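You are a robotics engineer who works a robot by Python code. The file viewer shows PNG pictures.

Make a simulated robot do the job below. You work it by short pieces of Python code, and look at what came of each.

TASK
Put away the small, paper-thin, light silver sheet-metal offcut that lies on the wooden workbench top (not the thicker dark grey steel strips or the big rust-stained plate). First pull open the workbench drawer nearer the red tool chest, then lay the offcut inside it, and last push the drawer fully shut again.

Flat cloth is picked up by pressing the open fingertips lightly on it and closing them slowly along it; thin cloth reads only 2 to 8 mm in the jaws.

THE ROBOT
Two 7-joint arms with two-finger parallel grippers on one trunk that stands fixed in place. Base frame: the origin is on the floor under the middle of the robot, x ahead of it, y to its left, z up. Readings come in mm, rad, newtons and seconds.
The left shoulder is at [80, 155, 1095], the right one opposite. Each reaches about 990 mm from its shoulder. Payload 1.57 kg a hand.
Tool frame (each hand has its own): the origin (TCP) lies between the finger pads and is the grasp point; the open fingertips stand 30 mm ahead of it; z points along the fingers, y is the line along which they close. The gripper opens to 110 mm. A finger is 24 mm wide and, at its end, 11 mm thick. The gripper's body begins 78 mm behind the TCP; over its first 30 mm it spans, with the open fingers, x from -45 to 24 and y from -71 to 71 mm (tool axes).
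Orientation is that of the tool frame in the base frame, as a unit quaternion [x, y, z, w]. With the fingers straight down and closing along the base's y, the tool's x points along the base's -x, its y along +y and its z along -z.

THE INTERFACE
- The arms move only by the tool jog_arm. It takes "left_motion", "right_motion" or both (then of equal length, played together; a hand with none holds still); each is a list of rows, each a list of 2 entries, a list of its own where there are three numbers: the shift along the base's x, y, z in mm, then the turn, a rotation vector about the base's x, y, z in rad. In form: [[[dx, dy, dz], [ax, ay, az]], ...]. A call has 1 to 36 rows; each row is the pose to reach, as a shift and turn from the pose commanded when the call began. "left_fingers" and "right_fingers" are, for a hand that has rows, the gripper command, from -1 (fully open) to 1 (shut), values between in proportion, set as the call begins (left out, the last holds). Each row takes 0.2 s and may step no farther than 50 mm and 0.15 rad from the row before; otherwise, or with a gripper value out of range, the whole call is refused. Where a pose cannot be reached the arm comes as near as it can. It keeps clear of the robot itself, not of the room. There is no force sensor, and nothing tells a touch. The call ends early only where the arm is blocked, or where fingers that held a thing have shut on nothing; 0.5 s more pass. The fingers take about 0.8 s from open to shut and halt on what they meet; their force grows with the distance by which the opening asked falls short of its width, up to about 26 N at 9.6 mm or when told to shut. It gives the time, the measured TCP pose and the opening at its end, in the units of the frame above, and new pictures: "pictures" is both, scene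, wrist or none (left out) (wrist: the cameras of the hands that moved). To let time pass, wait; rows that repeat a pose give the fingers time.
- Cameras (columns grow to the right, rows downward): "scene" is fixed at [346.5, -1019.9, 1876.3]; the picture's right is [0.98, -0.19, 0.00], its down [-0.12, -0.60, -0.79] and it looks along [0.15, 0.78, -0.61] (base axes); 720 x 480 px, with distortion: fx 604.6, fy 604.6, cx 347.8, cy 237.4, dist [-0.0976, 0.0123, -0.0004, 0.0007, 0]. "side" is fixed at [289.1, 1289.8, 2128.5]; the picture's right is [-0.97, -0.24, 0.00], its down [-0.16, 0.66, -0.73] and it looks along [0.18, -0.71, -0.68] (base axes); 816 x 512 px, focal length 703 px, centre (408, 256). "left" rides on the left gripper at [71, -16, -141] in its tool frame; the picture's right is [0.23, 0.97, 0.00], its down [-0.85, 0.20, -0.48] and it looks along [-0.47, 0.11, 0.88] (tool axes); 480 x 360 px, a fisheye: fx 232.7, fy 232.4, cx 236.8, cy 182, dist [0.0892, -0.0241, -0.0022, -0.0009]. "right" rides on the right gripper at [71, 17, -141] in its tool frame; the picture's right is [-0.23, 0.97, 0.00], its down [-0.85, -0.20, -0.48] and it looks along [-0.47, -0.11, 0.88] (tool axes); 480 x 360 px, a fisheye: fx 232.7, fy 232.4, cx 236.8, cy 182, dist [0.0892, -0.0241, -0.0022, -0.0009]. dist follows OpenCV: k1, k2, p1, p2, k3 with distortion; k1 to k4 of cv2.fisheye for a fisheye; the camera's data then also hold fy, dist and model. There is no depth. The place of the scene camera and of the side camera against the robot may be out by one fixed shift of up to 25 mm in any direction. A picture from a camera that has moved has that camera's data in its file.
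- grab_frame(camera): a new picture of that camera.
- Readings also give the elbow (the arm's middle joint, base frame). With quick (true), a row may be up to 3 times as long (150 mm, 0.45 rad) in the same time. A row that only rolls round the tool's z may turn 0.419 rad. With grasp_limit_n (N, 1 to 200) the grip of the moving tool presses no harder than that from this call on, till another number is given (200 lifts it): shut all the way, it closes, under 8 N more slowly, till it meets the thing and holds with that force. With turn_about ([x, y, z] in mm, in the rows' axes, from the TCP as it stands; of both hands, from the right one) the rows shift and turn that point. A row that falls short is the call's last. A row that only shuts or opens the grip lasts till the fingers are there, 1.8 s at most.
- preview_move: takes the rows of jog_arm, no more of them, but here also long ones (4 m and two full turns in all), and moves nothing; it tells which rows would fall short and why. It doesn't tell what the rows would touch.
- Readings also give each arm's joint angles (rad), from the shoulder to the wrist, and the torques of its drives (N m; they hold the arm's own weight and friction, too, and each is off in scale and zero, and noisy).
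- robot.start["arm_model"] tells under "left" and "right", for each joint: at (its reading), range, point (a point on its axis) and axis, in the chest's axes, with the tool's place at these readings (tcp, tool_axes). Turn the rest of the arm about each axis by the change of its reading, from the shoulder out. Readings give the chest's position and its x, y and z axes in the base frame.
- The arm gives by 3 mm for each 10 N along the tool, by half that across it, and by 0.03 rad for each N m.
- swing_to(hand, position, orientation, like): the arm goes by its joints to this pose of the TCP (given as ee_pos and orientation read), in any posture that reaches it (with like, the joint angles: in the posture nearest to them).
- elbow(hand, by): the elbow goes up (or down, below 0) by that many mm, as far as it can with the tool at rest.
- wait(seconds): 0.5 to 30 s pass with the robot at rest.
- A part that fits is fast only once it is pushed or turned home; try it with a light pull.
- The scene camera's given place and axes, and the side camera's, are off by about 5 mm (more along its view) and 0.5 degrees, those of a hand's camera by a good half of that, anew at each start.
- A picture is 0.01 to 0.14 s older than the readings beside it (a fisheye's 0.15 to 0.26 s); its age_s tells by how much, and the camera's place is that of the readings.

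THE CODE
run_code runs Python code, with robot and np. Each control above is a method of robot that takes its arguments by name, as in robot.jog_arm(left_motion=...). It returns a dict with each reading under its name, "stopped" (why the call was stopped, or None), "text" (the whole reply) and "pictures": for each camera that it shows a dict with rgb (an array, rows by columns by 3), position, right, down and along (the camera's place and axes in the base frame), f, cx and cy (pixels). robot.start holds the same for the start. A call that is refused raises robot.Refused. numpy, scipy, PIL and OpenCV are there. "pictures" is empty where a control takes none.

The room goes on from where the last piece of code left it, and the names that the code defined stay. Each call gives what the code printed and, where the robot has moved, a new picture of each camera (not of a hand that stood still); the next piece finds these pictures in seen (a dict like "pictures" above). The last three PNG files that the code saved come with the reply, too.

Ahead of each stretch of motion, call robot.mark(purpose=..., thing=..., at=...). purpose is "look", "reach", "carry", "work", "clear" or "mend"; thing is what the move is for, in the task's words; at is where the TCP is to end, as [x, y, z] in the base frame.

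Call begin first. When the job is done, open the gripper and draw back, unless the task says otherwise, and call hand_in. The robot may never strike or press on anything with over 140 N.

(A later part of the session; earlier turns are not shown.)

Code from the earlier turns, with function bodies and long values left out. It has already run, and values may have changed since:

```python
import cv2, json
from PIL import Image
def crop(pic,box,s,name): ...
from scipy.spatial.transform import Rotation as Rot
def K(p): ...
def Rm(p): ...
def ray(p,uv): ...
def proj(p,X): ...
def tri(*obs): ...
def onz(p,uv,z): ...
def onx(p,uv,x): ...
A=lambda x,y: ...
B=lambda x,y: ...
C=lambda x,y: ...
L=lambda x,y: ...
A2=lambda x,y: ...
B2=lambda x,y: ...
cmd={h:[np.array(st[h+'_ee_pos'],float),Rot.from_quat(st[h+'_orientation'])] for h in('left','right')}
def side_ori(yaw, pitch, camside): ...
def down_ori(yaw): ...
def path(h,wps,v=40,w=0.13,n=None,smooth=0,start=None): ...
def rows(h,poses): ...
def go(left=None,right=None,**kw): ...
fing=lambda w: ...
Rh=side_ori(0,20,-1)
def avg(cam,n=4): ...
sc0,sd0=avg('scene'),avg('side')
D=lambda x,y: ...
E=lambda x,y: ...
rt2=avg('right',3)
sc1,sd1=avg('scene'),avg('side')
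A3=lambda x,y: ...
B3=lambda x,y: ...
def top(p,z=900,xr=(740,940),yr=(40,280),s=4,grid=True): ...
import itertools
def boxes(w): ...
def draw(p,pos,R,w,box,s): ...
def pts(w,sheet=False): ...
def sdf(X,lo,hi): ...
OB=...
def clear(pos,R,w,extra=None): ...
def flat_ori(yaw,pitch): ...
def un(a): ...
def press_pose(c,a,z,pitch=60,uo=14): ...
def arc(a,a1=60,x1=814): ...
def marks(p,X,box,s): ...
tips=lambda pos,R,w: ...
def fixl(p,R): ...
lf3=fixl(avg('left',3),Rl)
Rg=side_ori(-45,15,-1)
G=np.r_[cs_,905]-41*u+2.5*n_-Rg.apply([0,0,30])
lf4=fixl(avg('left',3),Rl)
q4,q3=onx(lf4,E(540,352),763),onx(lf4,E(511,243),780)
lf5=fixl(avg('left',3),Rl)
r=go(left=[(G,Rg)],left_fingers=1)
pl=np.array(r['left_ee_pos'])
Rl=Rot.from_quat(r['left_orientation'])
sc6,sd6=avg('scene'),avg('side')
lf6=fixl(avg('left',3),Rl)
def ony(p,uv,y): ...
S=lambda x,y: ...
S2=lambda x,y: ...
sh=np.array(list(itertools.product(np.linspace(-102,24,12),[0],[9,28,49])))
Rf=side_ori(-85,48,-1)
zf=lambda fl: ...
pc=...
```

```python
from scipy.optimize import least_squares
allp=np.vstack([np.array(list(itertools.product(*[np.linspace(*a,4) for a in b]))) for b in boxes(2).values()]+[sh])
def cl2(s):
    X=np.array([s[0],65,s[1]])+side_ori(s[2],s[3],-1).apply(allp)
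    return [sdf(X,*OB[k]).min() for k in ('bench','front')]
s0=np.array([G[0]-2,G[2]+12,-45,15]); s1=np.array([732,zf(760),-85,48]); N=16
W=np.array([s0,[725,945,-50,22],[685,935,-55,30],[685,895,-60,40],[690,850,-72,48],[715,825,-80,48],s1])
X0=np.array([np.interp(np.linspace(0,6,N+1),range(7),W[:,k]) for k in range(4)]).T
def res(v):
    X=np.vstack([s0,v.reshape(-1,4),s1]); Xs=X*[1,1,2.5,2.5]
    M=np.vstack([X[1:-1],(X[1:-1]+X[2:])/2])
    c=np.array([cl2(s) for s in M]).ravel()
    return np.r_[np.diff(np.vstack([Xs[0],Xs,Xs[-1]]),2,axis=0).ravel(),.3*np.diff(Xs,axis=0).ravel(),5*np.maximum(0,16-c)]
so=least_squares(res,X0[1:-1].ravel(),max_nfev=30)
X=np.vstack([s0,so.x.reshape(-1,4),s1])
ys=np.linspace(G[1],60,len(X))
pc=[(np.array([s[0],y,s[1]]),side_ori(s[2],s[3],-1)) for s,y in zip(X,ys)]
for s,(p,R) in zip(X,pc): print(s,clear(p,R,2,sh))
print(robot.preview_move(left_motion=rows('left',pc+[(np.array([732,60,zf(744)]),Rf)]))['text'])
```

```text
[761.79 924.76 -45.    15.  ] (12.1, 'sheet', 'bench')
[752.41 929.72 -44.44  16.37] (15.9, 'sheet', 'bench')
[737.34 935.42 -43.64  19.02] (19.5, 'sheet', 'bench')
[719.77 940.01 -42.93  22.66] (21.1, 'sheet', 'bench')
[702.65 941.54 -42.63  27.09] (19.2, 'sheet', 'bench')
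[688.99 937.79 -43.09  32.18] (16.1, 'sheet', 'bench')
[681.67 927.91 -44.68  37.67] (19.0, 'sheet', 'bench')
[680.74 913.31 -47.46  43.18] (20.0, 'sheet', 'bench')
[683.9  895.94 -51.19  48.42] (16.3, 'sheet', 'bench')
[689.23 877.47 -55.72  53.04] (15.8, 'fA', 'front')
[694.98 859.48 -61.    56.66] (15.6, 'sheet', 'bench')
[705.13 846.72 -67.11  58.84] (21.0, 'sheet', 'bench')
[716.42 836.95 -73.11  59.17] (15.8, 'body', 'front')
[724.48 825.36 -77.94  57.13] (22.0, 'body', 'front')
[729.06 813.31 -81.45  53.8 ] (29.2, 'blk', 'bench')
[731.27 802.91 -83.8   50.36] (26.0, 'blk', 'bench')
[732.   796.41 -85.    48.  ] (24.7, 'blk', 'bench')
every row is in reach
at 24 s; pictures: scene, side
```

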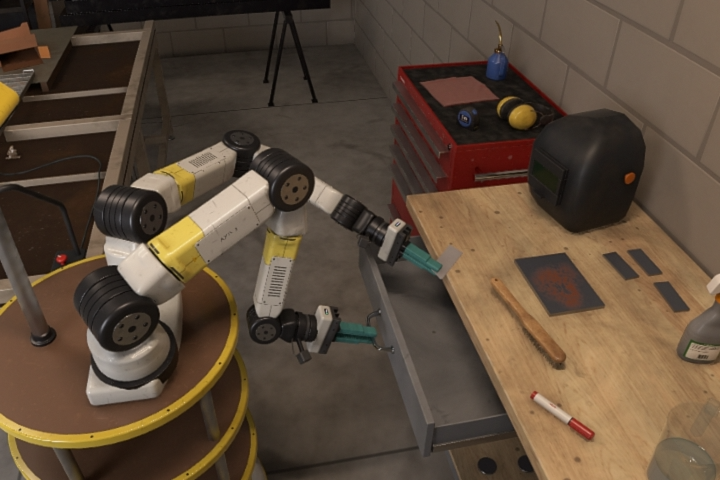

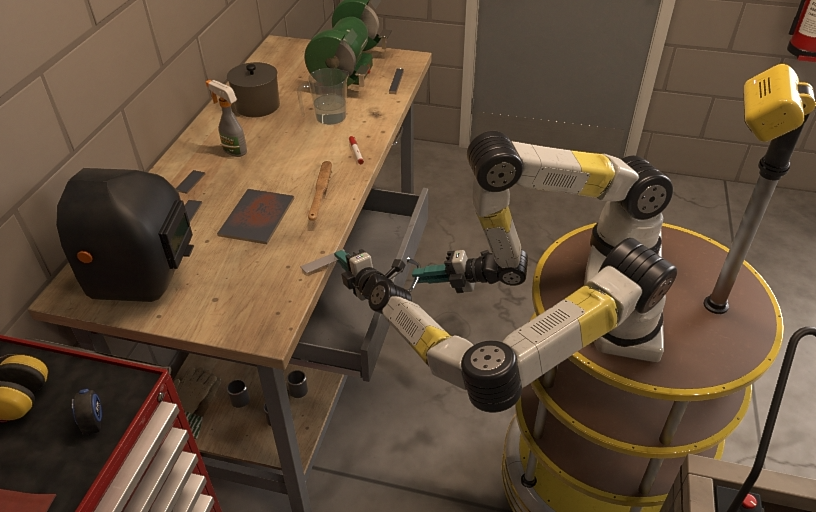

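```python
robot.mark(purpose='carry',thing='light silver sheet-metal offcut into the open drawer',at=[732,60,float(zf(746))])
r=go(left=pc); r_c=r
pl=np.array(r['left_ee_pos']);Rl=Rot.from_quat(r['left_orientation'])
sc7,sd7=avg('scene'),avg('side'); lf7=fixl(avg('left',3),Rl)
cn=pl+Rl.apply([[-101,0,49],[-101,0,10],[23,0,49]])
crop(lf7,(100,20,380,240),4,'a.png'); Image.fromarray(marks(sc7,cn,(370,230,490,350),8)).save('b.png'); Image.fromarray(marks(sd7,cn,(300,215,420,335),8)).save('c.png')
print(cn,proj(lf7,[[770,-4,747]]))
```

```text
stopped None t 27.8
left cmd [732.    60.   796.41] pos [732.7, 59.9, 795.0] rot err mrad [-2.19 -2.89  5.97] w 1.0 
 q [0.188, 1.15, 0.101, 1.246, 0.651, 0.873, -0.52] tau [-4.65, -24.66, 4.95, -5.9, 0.79, 0.3, 0.17] elbow [449.0, 239.5, 1209.9]
[[836.42  36.58 758.94]
 [833.91  62.63 787.86]
 [712.96  25.03 758.6 ]] [[207.44 164.11]]
at 28 s; pictures: scene, left, side, a.png, b.png, c.png
```

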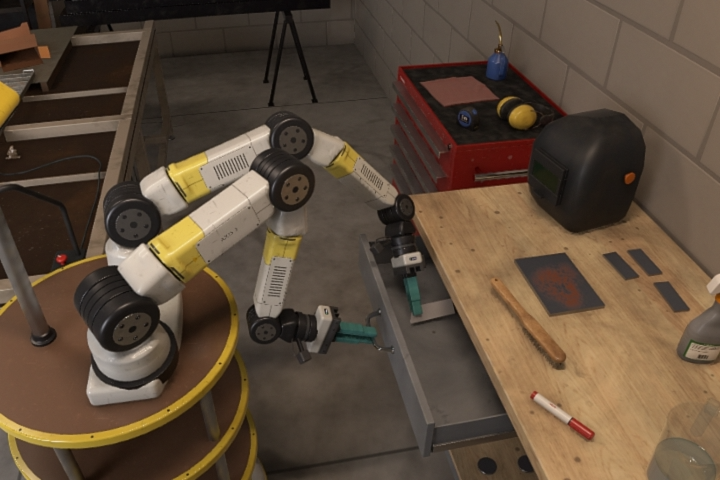

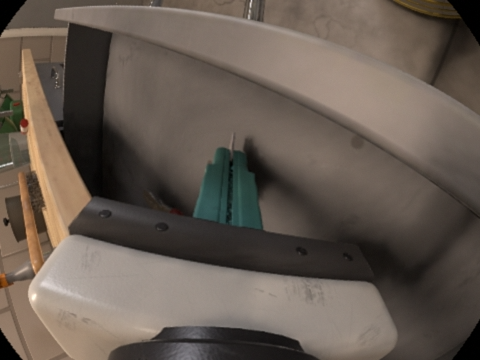

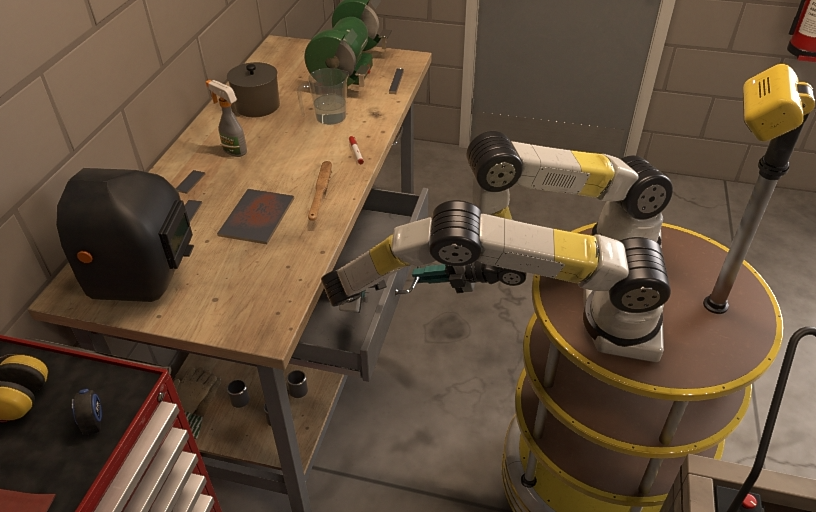

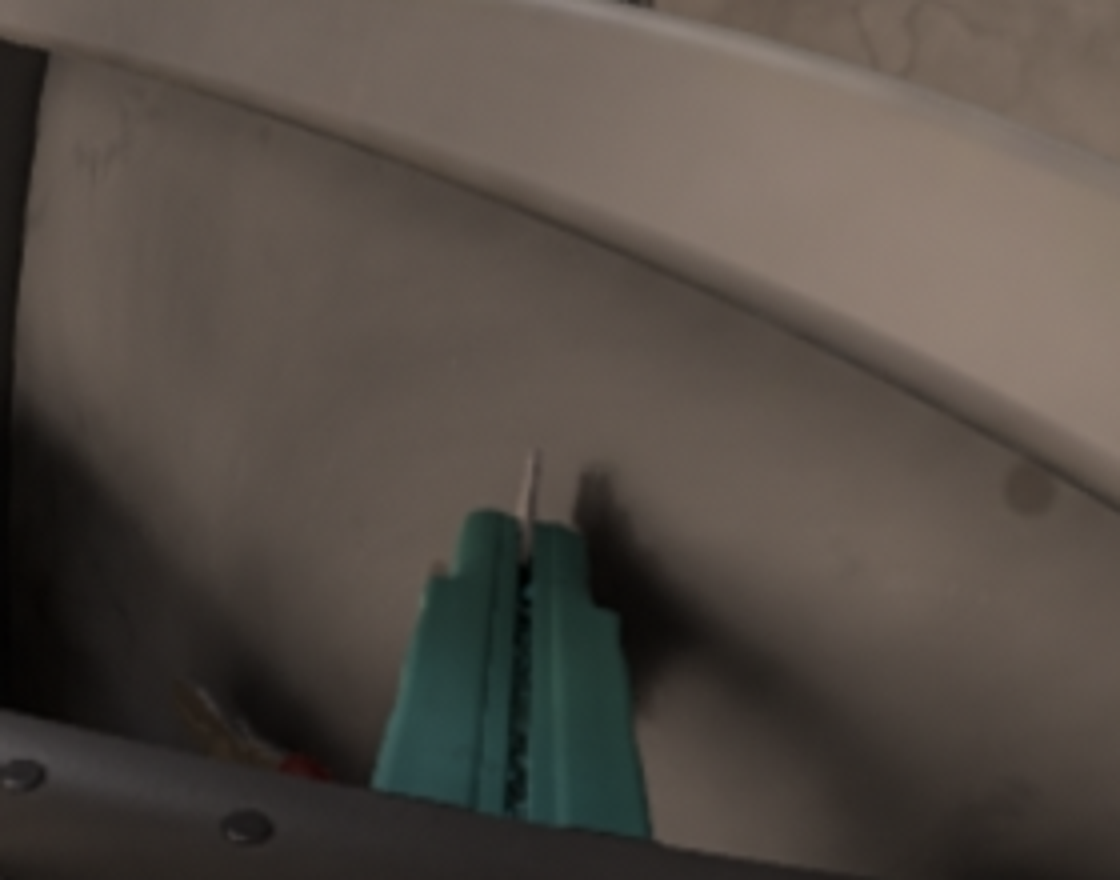

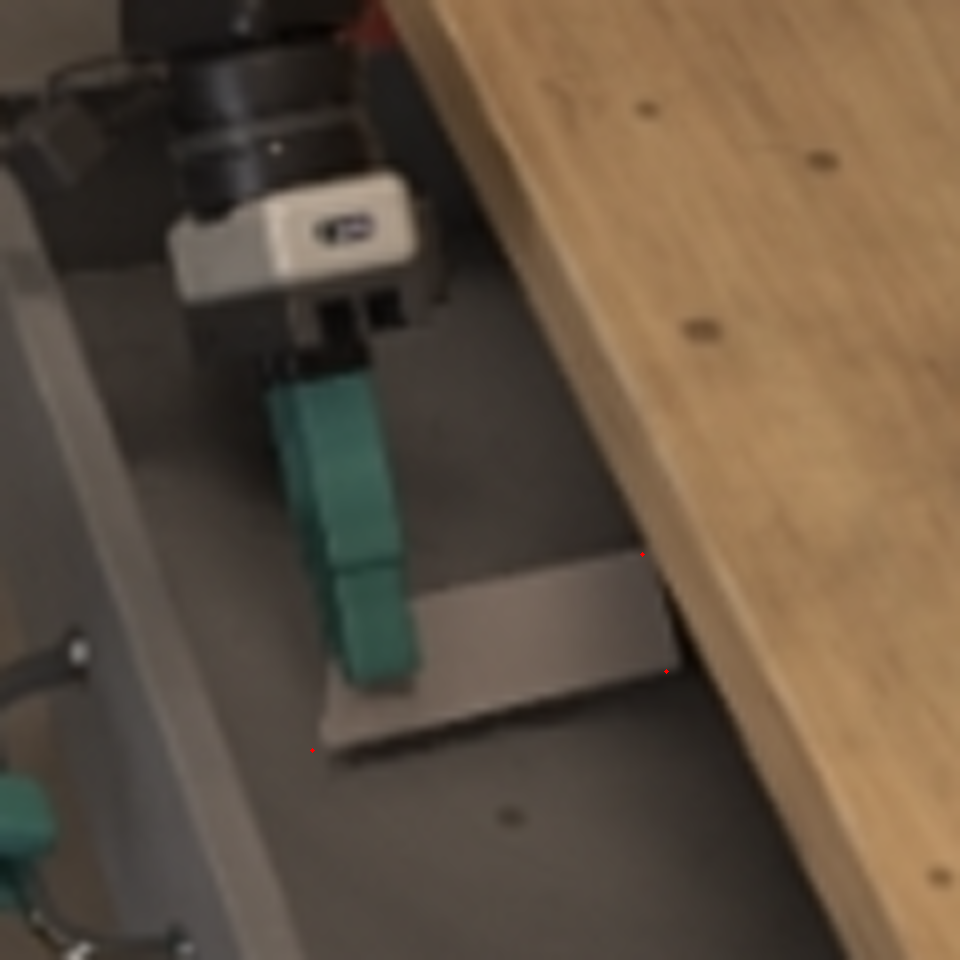

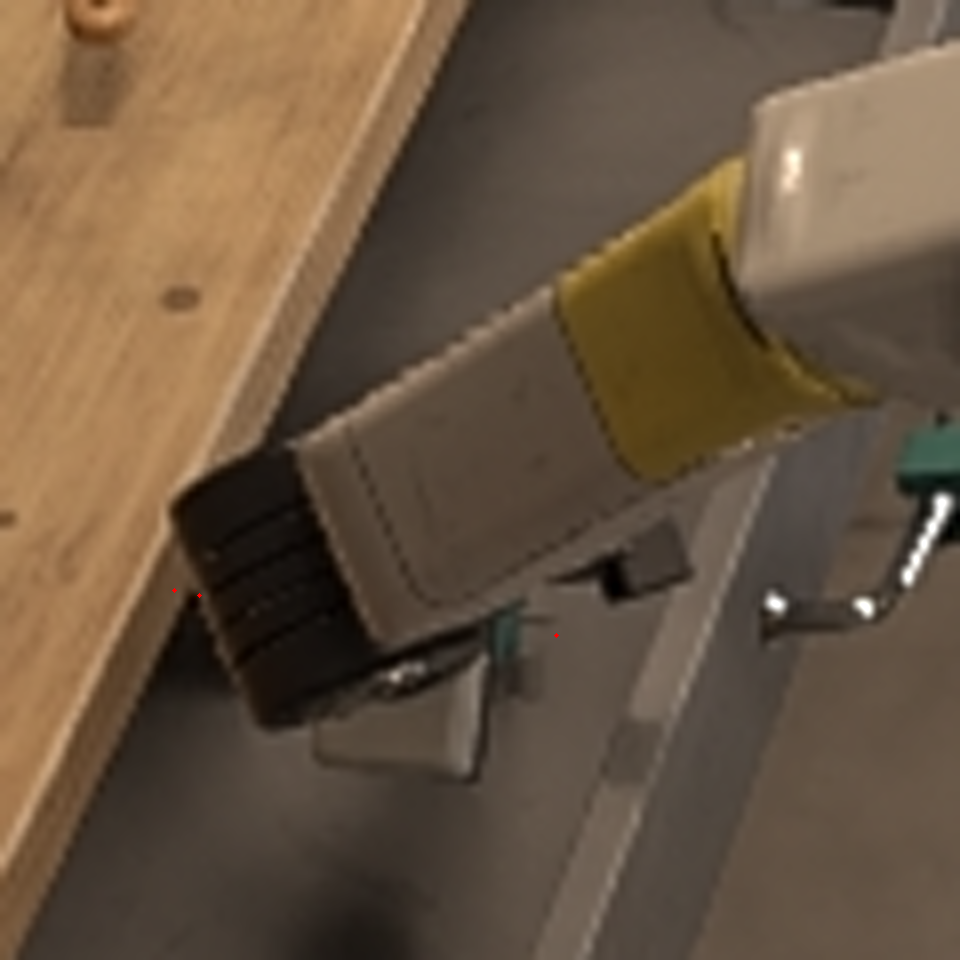

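```python
r=go(left=[(np.array([732,60,zf(z)]),Rf) for z in (754,749,746)])
pl=np.array(r['left_ee_pos']);Rl=Rot.from_quat(r['left_orientation'])
sc8=avg('scene'); lf8=fixl(avg('left',3),Rl)
cn=pl+Rl.apply([[-101,0,49],[-101,0,10],[23,0,49]]); print(cn)
crop(lf8,(180,100,300,200),8,'a.png'); Image.fromarray(marks(sc8,cn,(370,230,490,350),8)).save('b.png')
```

```text
stopped None t 28.6
left cmd [732.    60.   782.41] pos [732.5, 60.8, 782.0] rot err mrad [-2.29 -0.59  0.81] w 1.0 
 q [0.194, 1.182, 0.103, 1.222, 0.646, 0.876, -0.529] tau [-4.06, -22.73, 4.53, -5.53, 0.51, -0.03, 0.19] elbow [453.6, 240.6, 1195.6]
[[836.01  36.94 745.7 ]
 [833.7   63.   774.62]
 [712.49  26.03 745.65]]
at 29 s; pictures: scene, left, side, a.png, b.png
```

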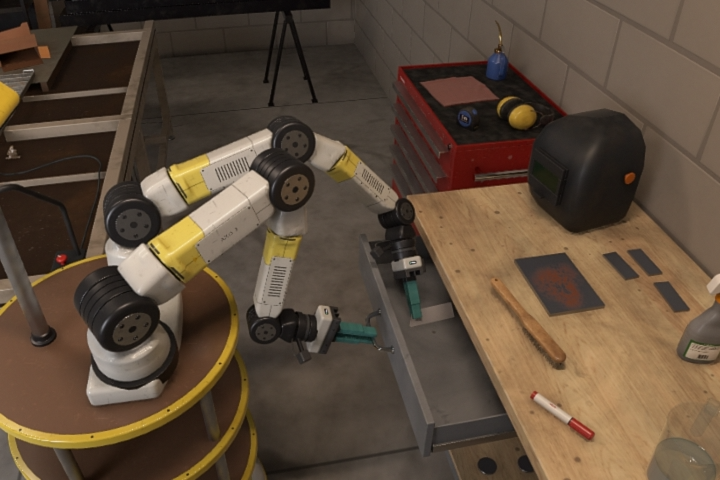

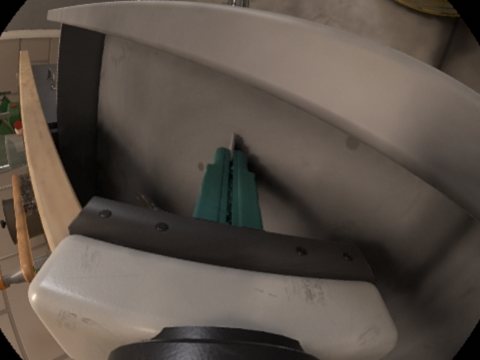

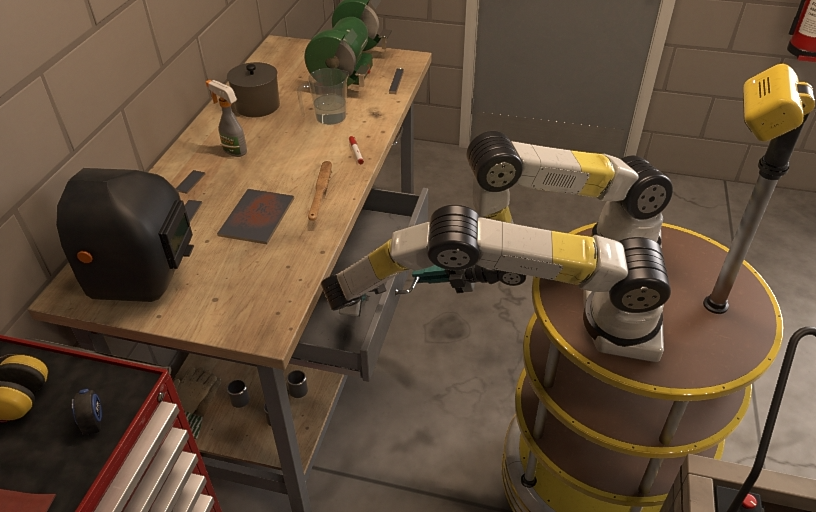

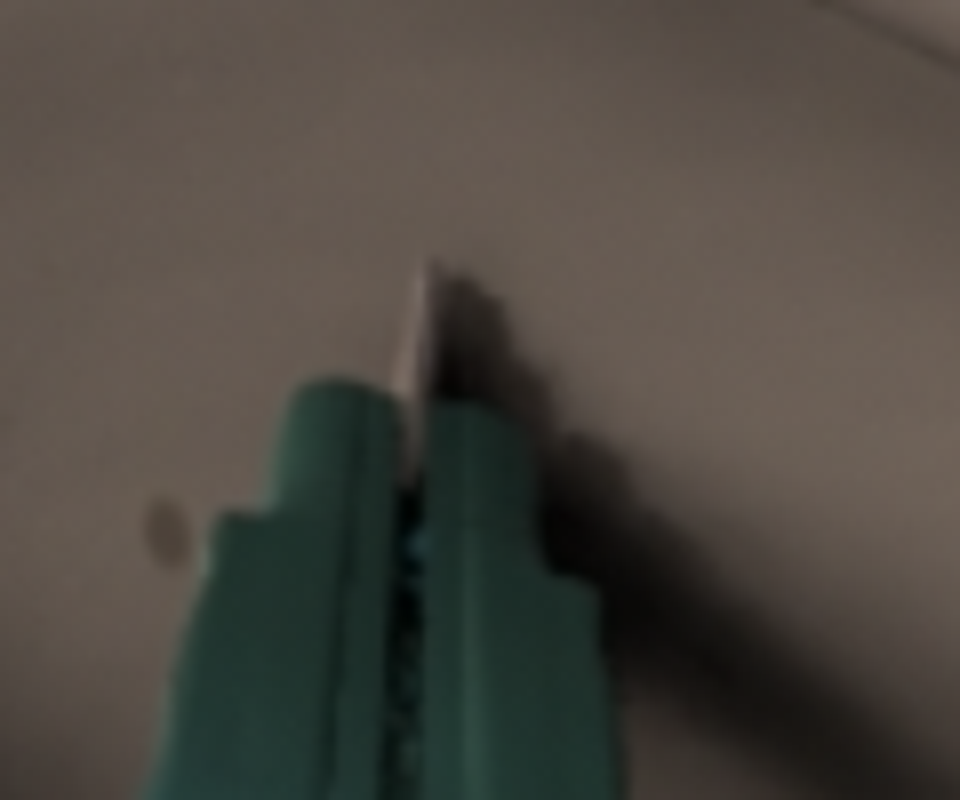

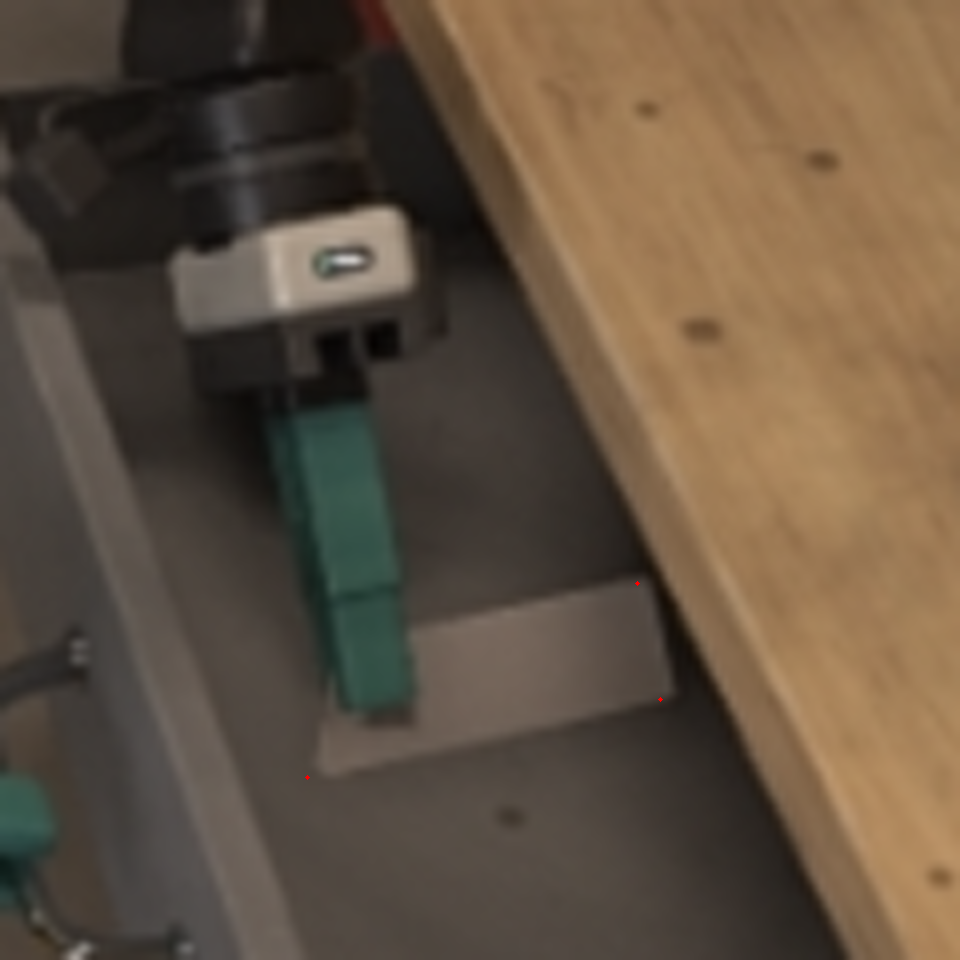

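```python
p0=cmd['left'][0]; bk=-un(85)[1]
end=np.array([695,170,985.])
pr=[(p0+bk*d+[0,0,h],Rf) for d,h in ((4,0),(10,0),(17,0.5),(25,2),(34,8))]
pr+=path('left',[(p0+bk*52+[0,0,70],Rf),((715,140,925),Rf),(end,Rf)],v=42,start=pr[-1],smooth=1)
cl=[clear(p,R,15)[0] for p,R in pr]; print(cl); assert min(cl)>12
robot.mark(purpose='clear',thing='light silver sheet-metal offcut',at=end.tolist())
r=go(left=[(p0,Rf)],left_fingers=fing(15))
r=go(left=pr)
sc9,sd9=avg('scene'),avg('side')
crop(sc9,(370,230,490,350),8,'b.png'); crop(sd9,(300,215,420,335),8,'c.png')
```

```text
[22.2, 21.7, 21.1, 20.4, 20.4, 28.2, 31.9, 43.5, 51.5, 62.7, 81.3, 97.0]
stopped None t 29.4
left cmd [732.    60.   782.41] pos [732.5, 61.6, 782.7] rot err mrad [-4.24  1.2   0.06] w 14.9 
 q [0.195, 1.183, 0.103, 1.222, 0.648, 0.876, -0.527] tau [-5.1, -24.57, 4.69, -6.05, 0.68, 0.28, 0.18] elbow [452.1, 238.5, 1194.9]
stopped None t 32.4
left cmd [695. 170. 985.] pos [692.8, 170.1, 985.8] rot err mrad [-4.24  1.2   0.06] w 14.9 
 q [0.291, 0.775, 0.044, 1.36, 0.593, 1.173, -0.457] tau [-3.92, -21.32, 4.0, -7.58, 0.76, 0.39, 0.17] elbow [369.6, 280.2, 1336.8]
at 32 s; pictures: scene, left, side, b.png, c.png
```

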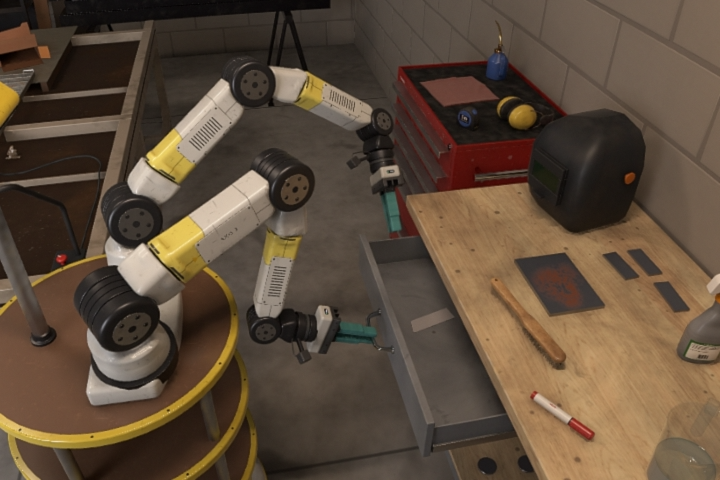

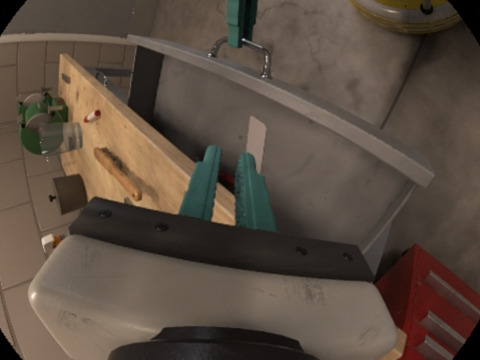

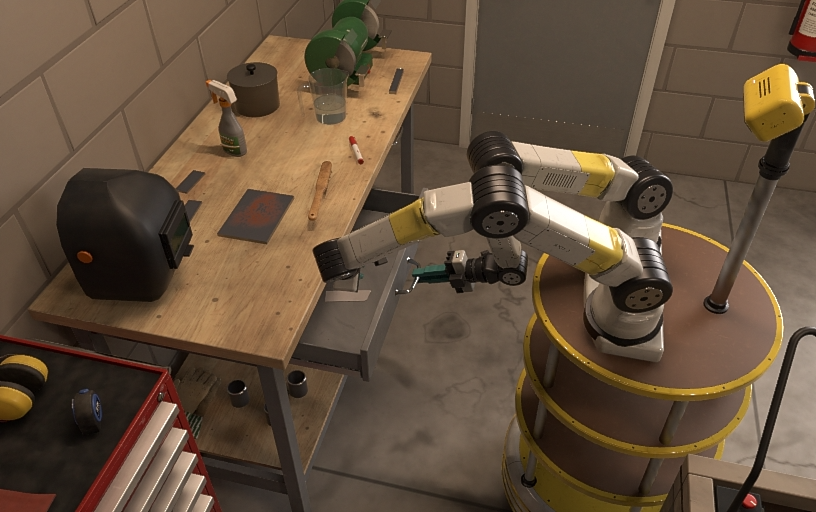

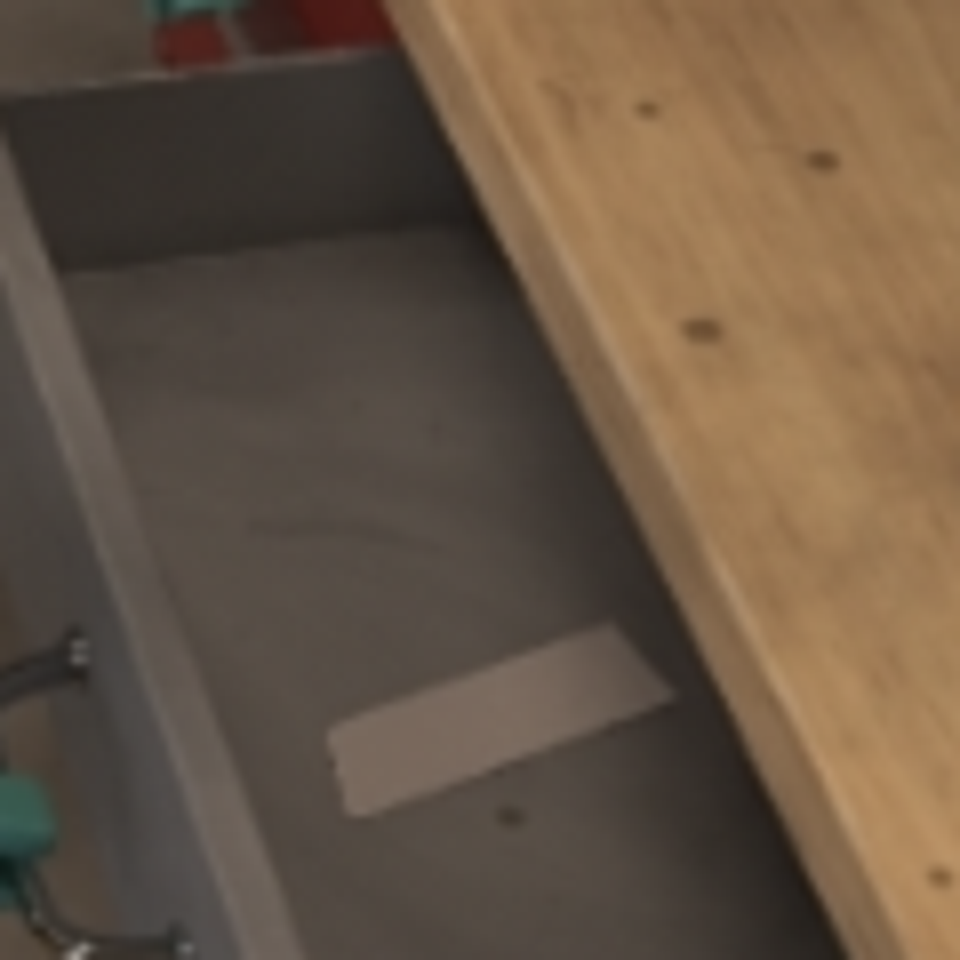

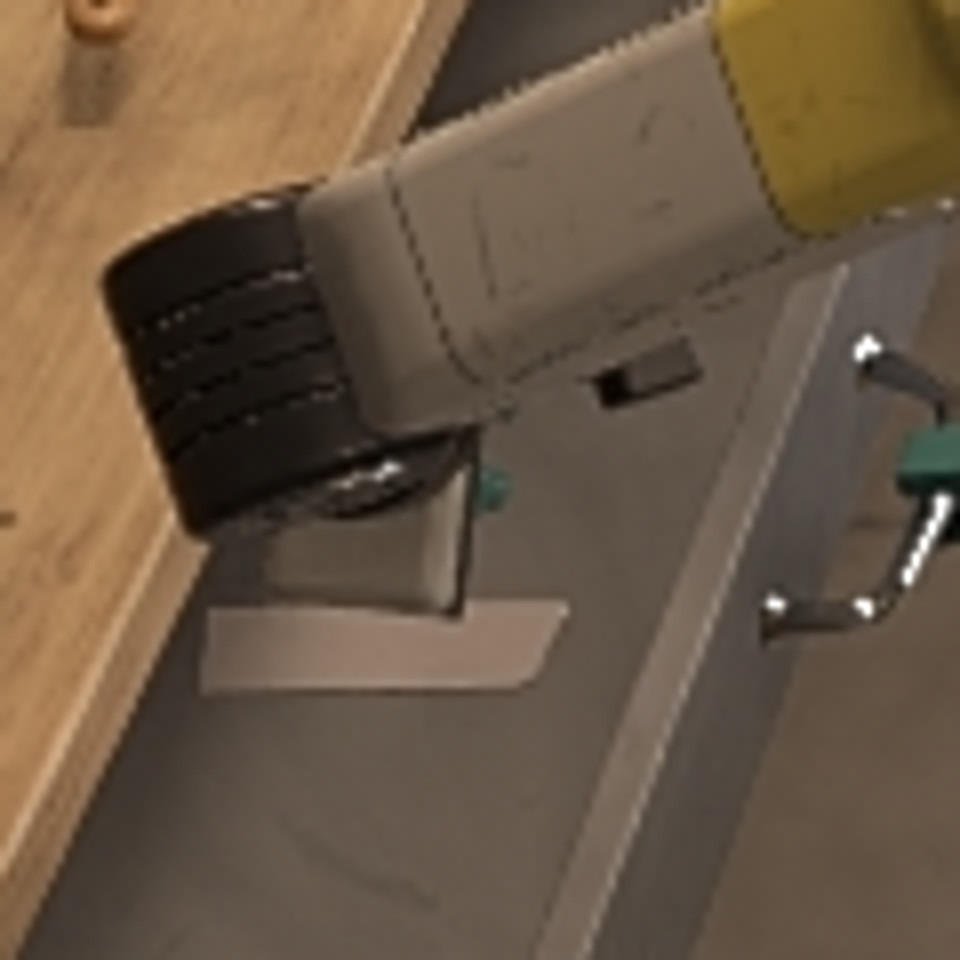

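```python
pp=path('right',[((780,-29,805),None)],v=22)+[(np.array([x,-29,805.]),Rh) for x in (788,794,798.5)]
t=robot.preview_move(right_motion=rows('right',pp))['text']; print(t); assert 'every row' in t
robot.mark(purpose='work',thing='workbench drawer nearer the red tool chest (push shut)',at=[798.5,-29,805])
r=go(right=pp)
rt5=avg('right',3); sc10,sd10=avg('scene'),avg('side')
Image.fromarray(np.hstack([cv2.resize(p['rgb'][30:260,110:330],None,fx=3,fy=3,interpolation=cv2.INTER_CUBIC) for p in (rt2,rt5)])).save('a.png')
crop(avg('left',3),(0,0,480,360),2.5,'b.png')
```

```text
every row is in reach
stopped None t 35.5
right cmd [798.5 -29.  805. ] pos [793.1, -30.7, 805.9] rot err mrad [-7.53 -3.31  3.36] w 11.5 
 q [-0.396, 1.218, -0.269, 1.735, -2.85, 0.96, 1.588] tau [-0.18, -15.34, -5.03, -9.27, 0.33, 0.51, 0.08] elbow [434.6, -34.8, 1214.5]
at 36 s; pictures: scene, right, side, a.png, b.png
```

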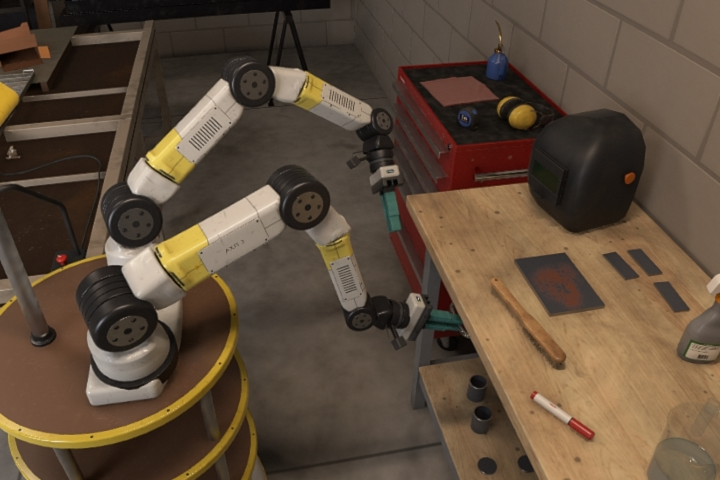

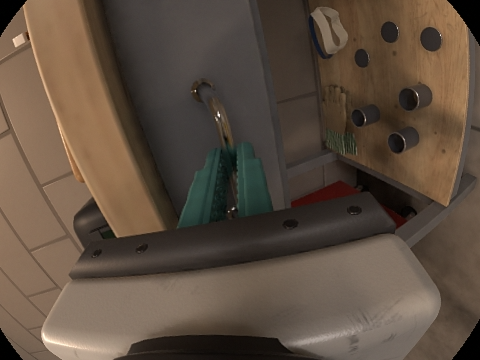

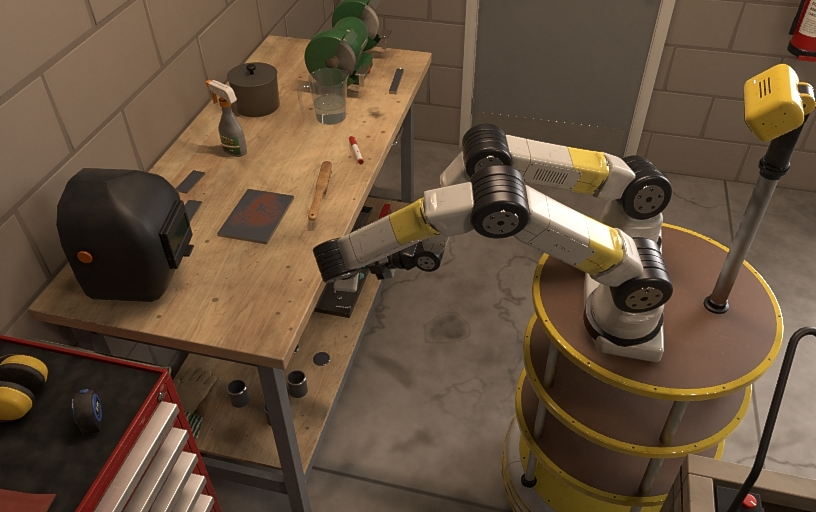

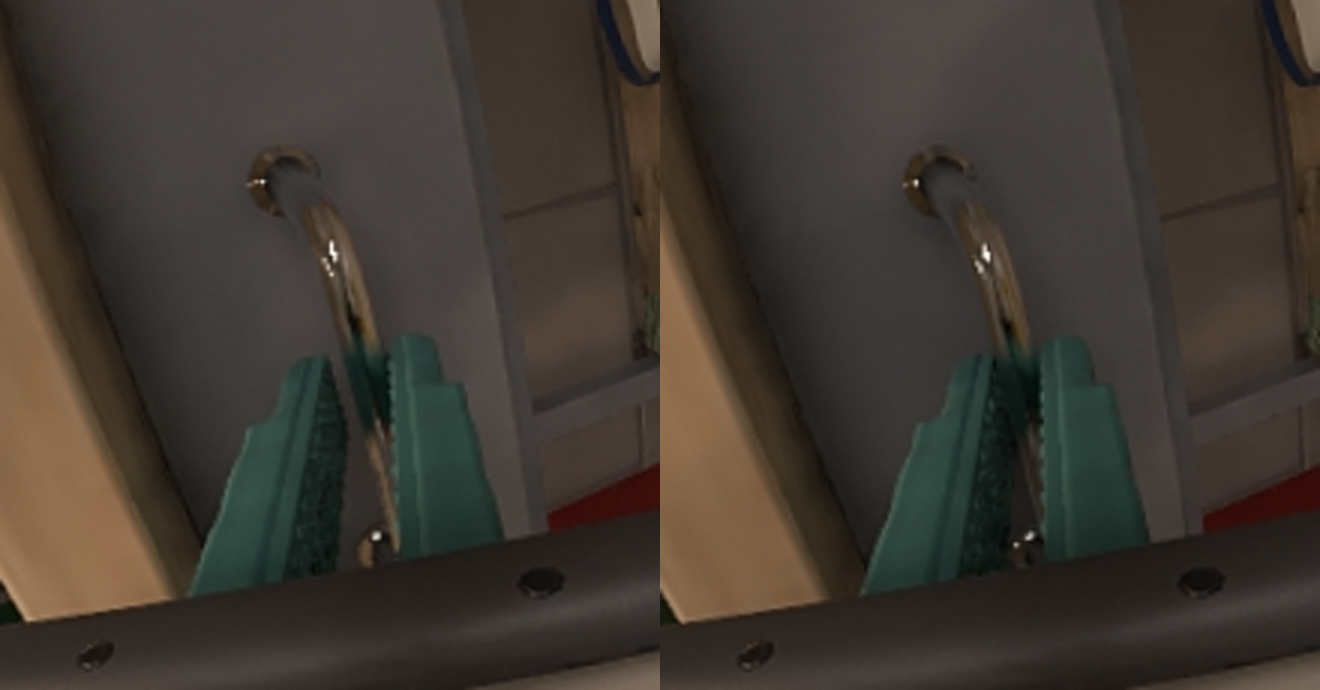

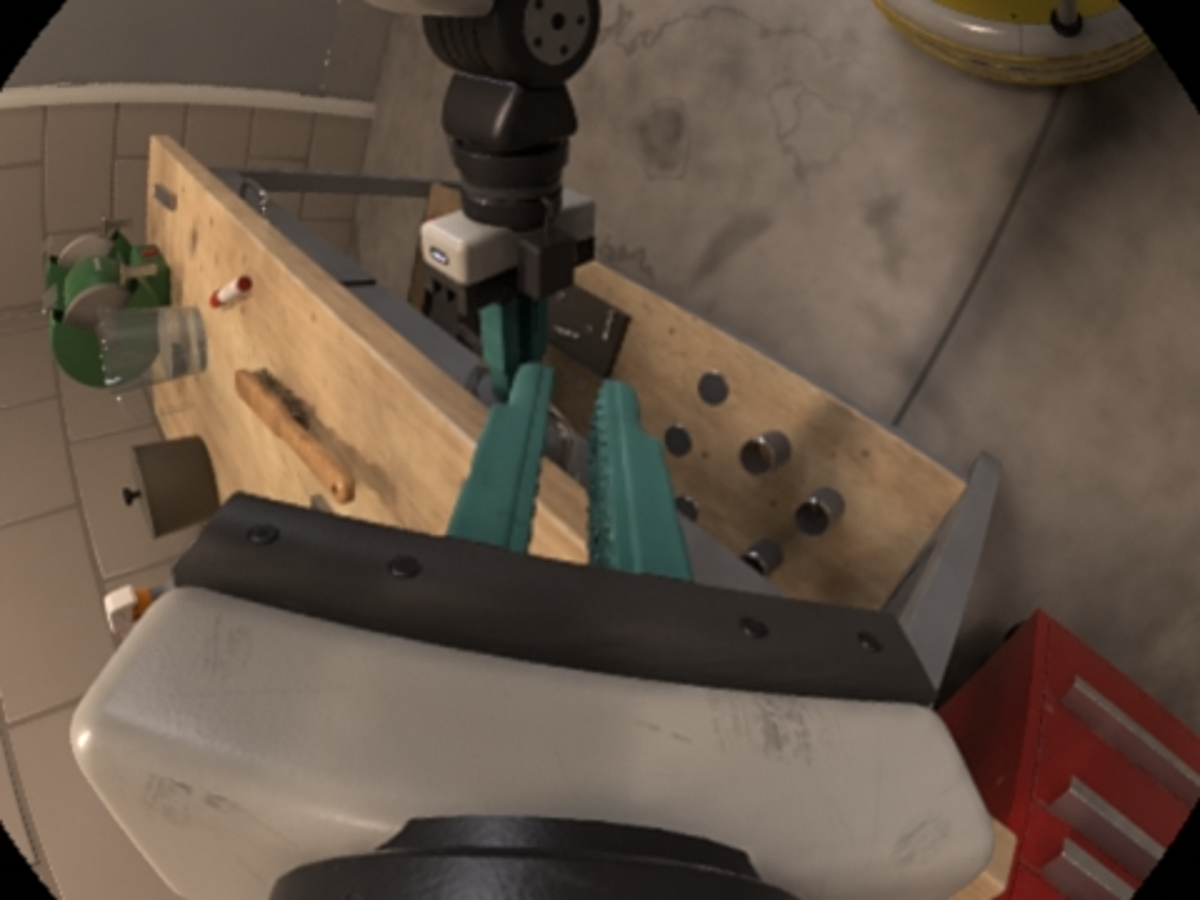

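```python
robot.mark(purpose='clear',thing='handle of the workbench drawer',at=[665,-35,845])
r=go(right=[(np.array([797,-29,805.]),Rh)],right_fingers=fing(44))
r=go(right=path('right',[((730,-29,822),None)],v=30))
pr=path('right',[((665,-35,845),None)],n=4); pl_=path('left',[((665,200,1015),None)],n=4)
r=go(right=pr,left=pl_,right_fingers=-1,left_fingers=-1)
scE,sdE=avg('scene'),avg('side')
z=lambda p,b,s:cv2.resize(p['rgb'][b[1]:b[3],b[0]:b[2]],None,fx=s,fy=s,interpolation=cv2.INTER_CUBIC)
Image.fromarray(np.hstack([z(sc0,(435,290,485,345),12),z(scE,(435,290,485,345),12)])).save('a.png')
Image.fromarray(np.clip(3*np.abs(scE['rgb'].astype(int)-sc0['rgb']),0,255).astype(np.uint8)).save('b.png')
```

```text
stopped None t 36.8
right cmd [797. -29. 805.] pos [796.1, -29.6, 805.8] rot err mrad [ 0.35 -3.31  1.97] w 44.5 
 q [-0.393, 1.216, -0.265, 1.73, -2.854, 0.958, 1.593] tau [-4.21, -15.73, -3.58, -5.44, 0.0, 0.96, -0.12] elbow [436.1, -37.1, 1217.1]
stopped None t 38.7
right cmd [730. -29. 822.] pos [731.3, -27.5, 820.8] rot err mrad [ 0.35 -3.31  1.97] w 44.5 
 q [-0.445, 1.141, -0.258, 1.965, -2.834, 1.107, 1.623] tau [-3.49, -14.33, -3.03, -4.43, -0.09, 0.99, -0.08] elbow [419.8, -25.6, 1246.9]
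stopped None t 40.2
left cmd [ 665.  200. 1015.] pos [664.9, 198.9, 1015.6] rot err mrad [-4.14 -1.1   5.22] w 110.1 
 q [0.342, 0.682, 0.035, 1.428, 0.583, 1.218, -0.487] tau [-3.55, -20.17, 3.78, -7.05, 0.76, 0.31, 0.15] elbow [341.7, 291.9, 1356.3]
right cmd [665. -35. 845.] pos [665.0, -37.6, 844.0] rot err mrad [-2.78 -0.19  1.51] w 109.7 
 q [-0.483, 1.058, -0.253, 2.196, -2.824, 1.243, 1.653] tau [-3.35, -12.79, -3.01, -2.94, 0.1, 0.97, -0.13] elbow [403.5, -20.9, 1275.9]
at 40 s; pictures: scene, right, left, side, a.png, b.png
```

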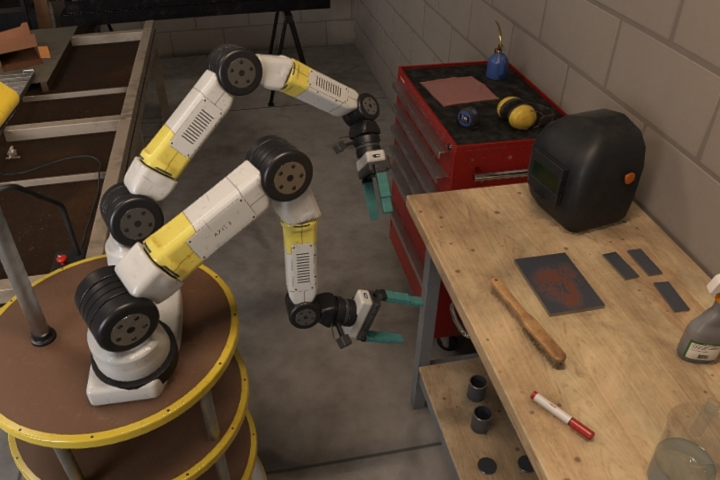

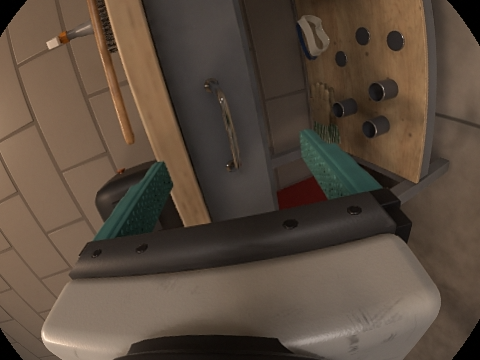

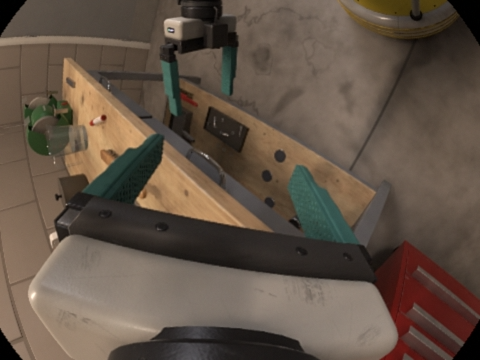

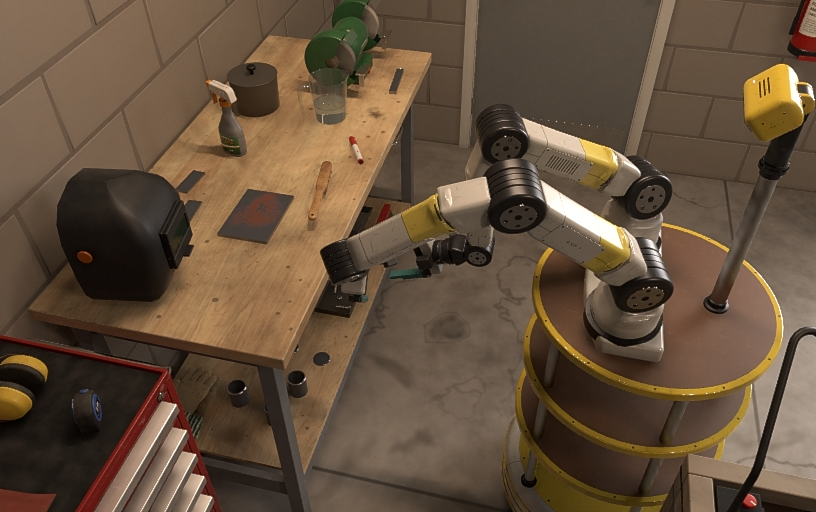

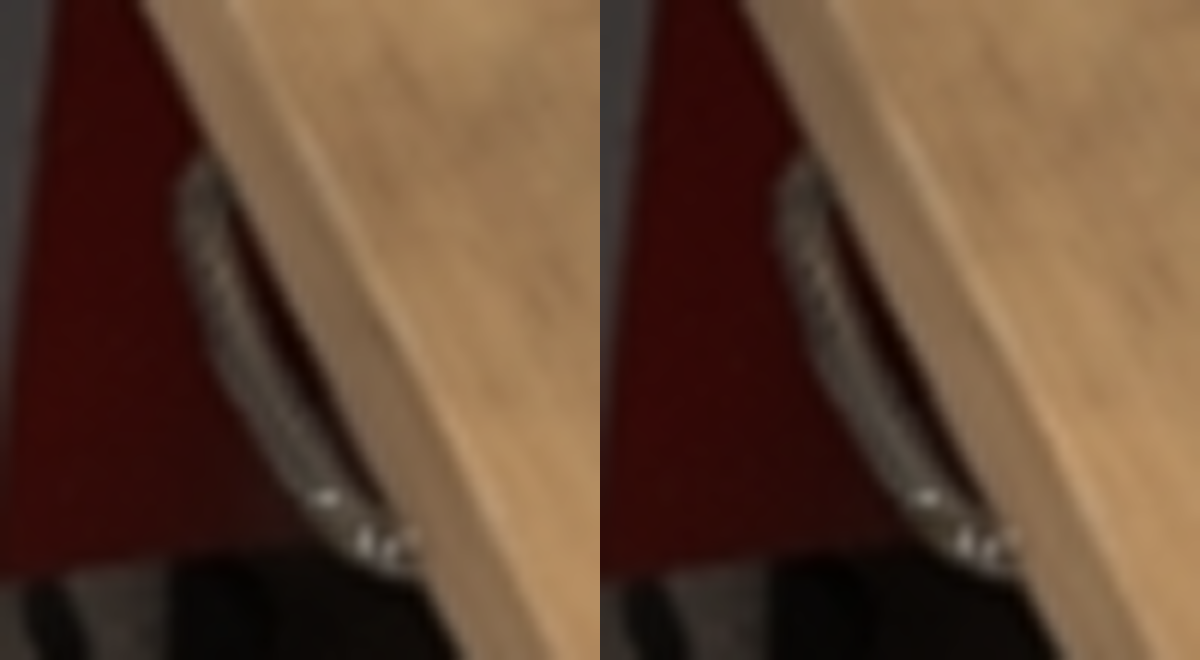

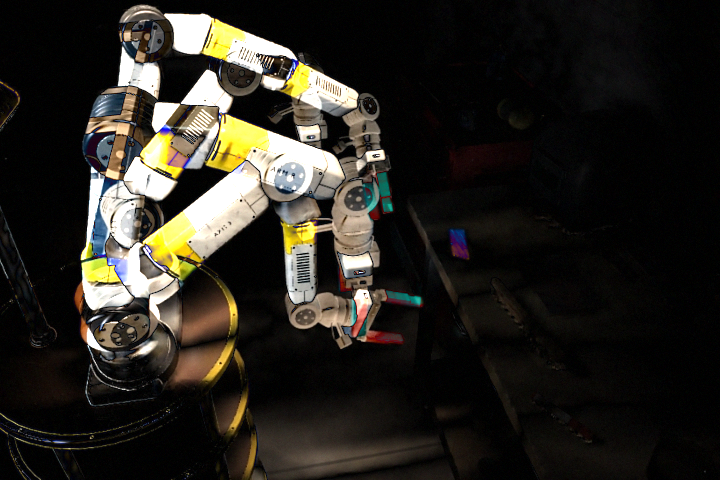

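Request:
hand_in()

```text
Handed in.
```

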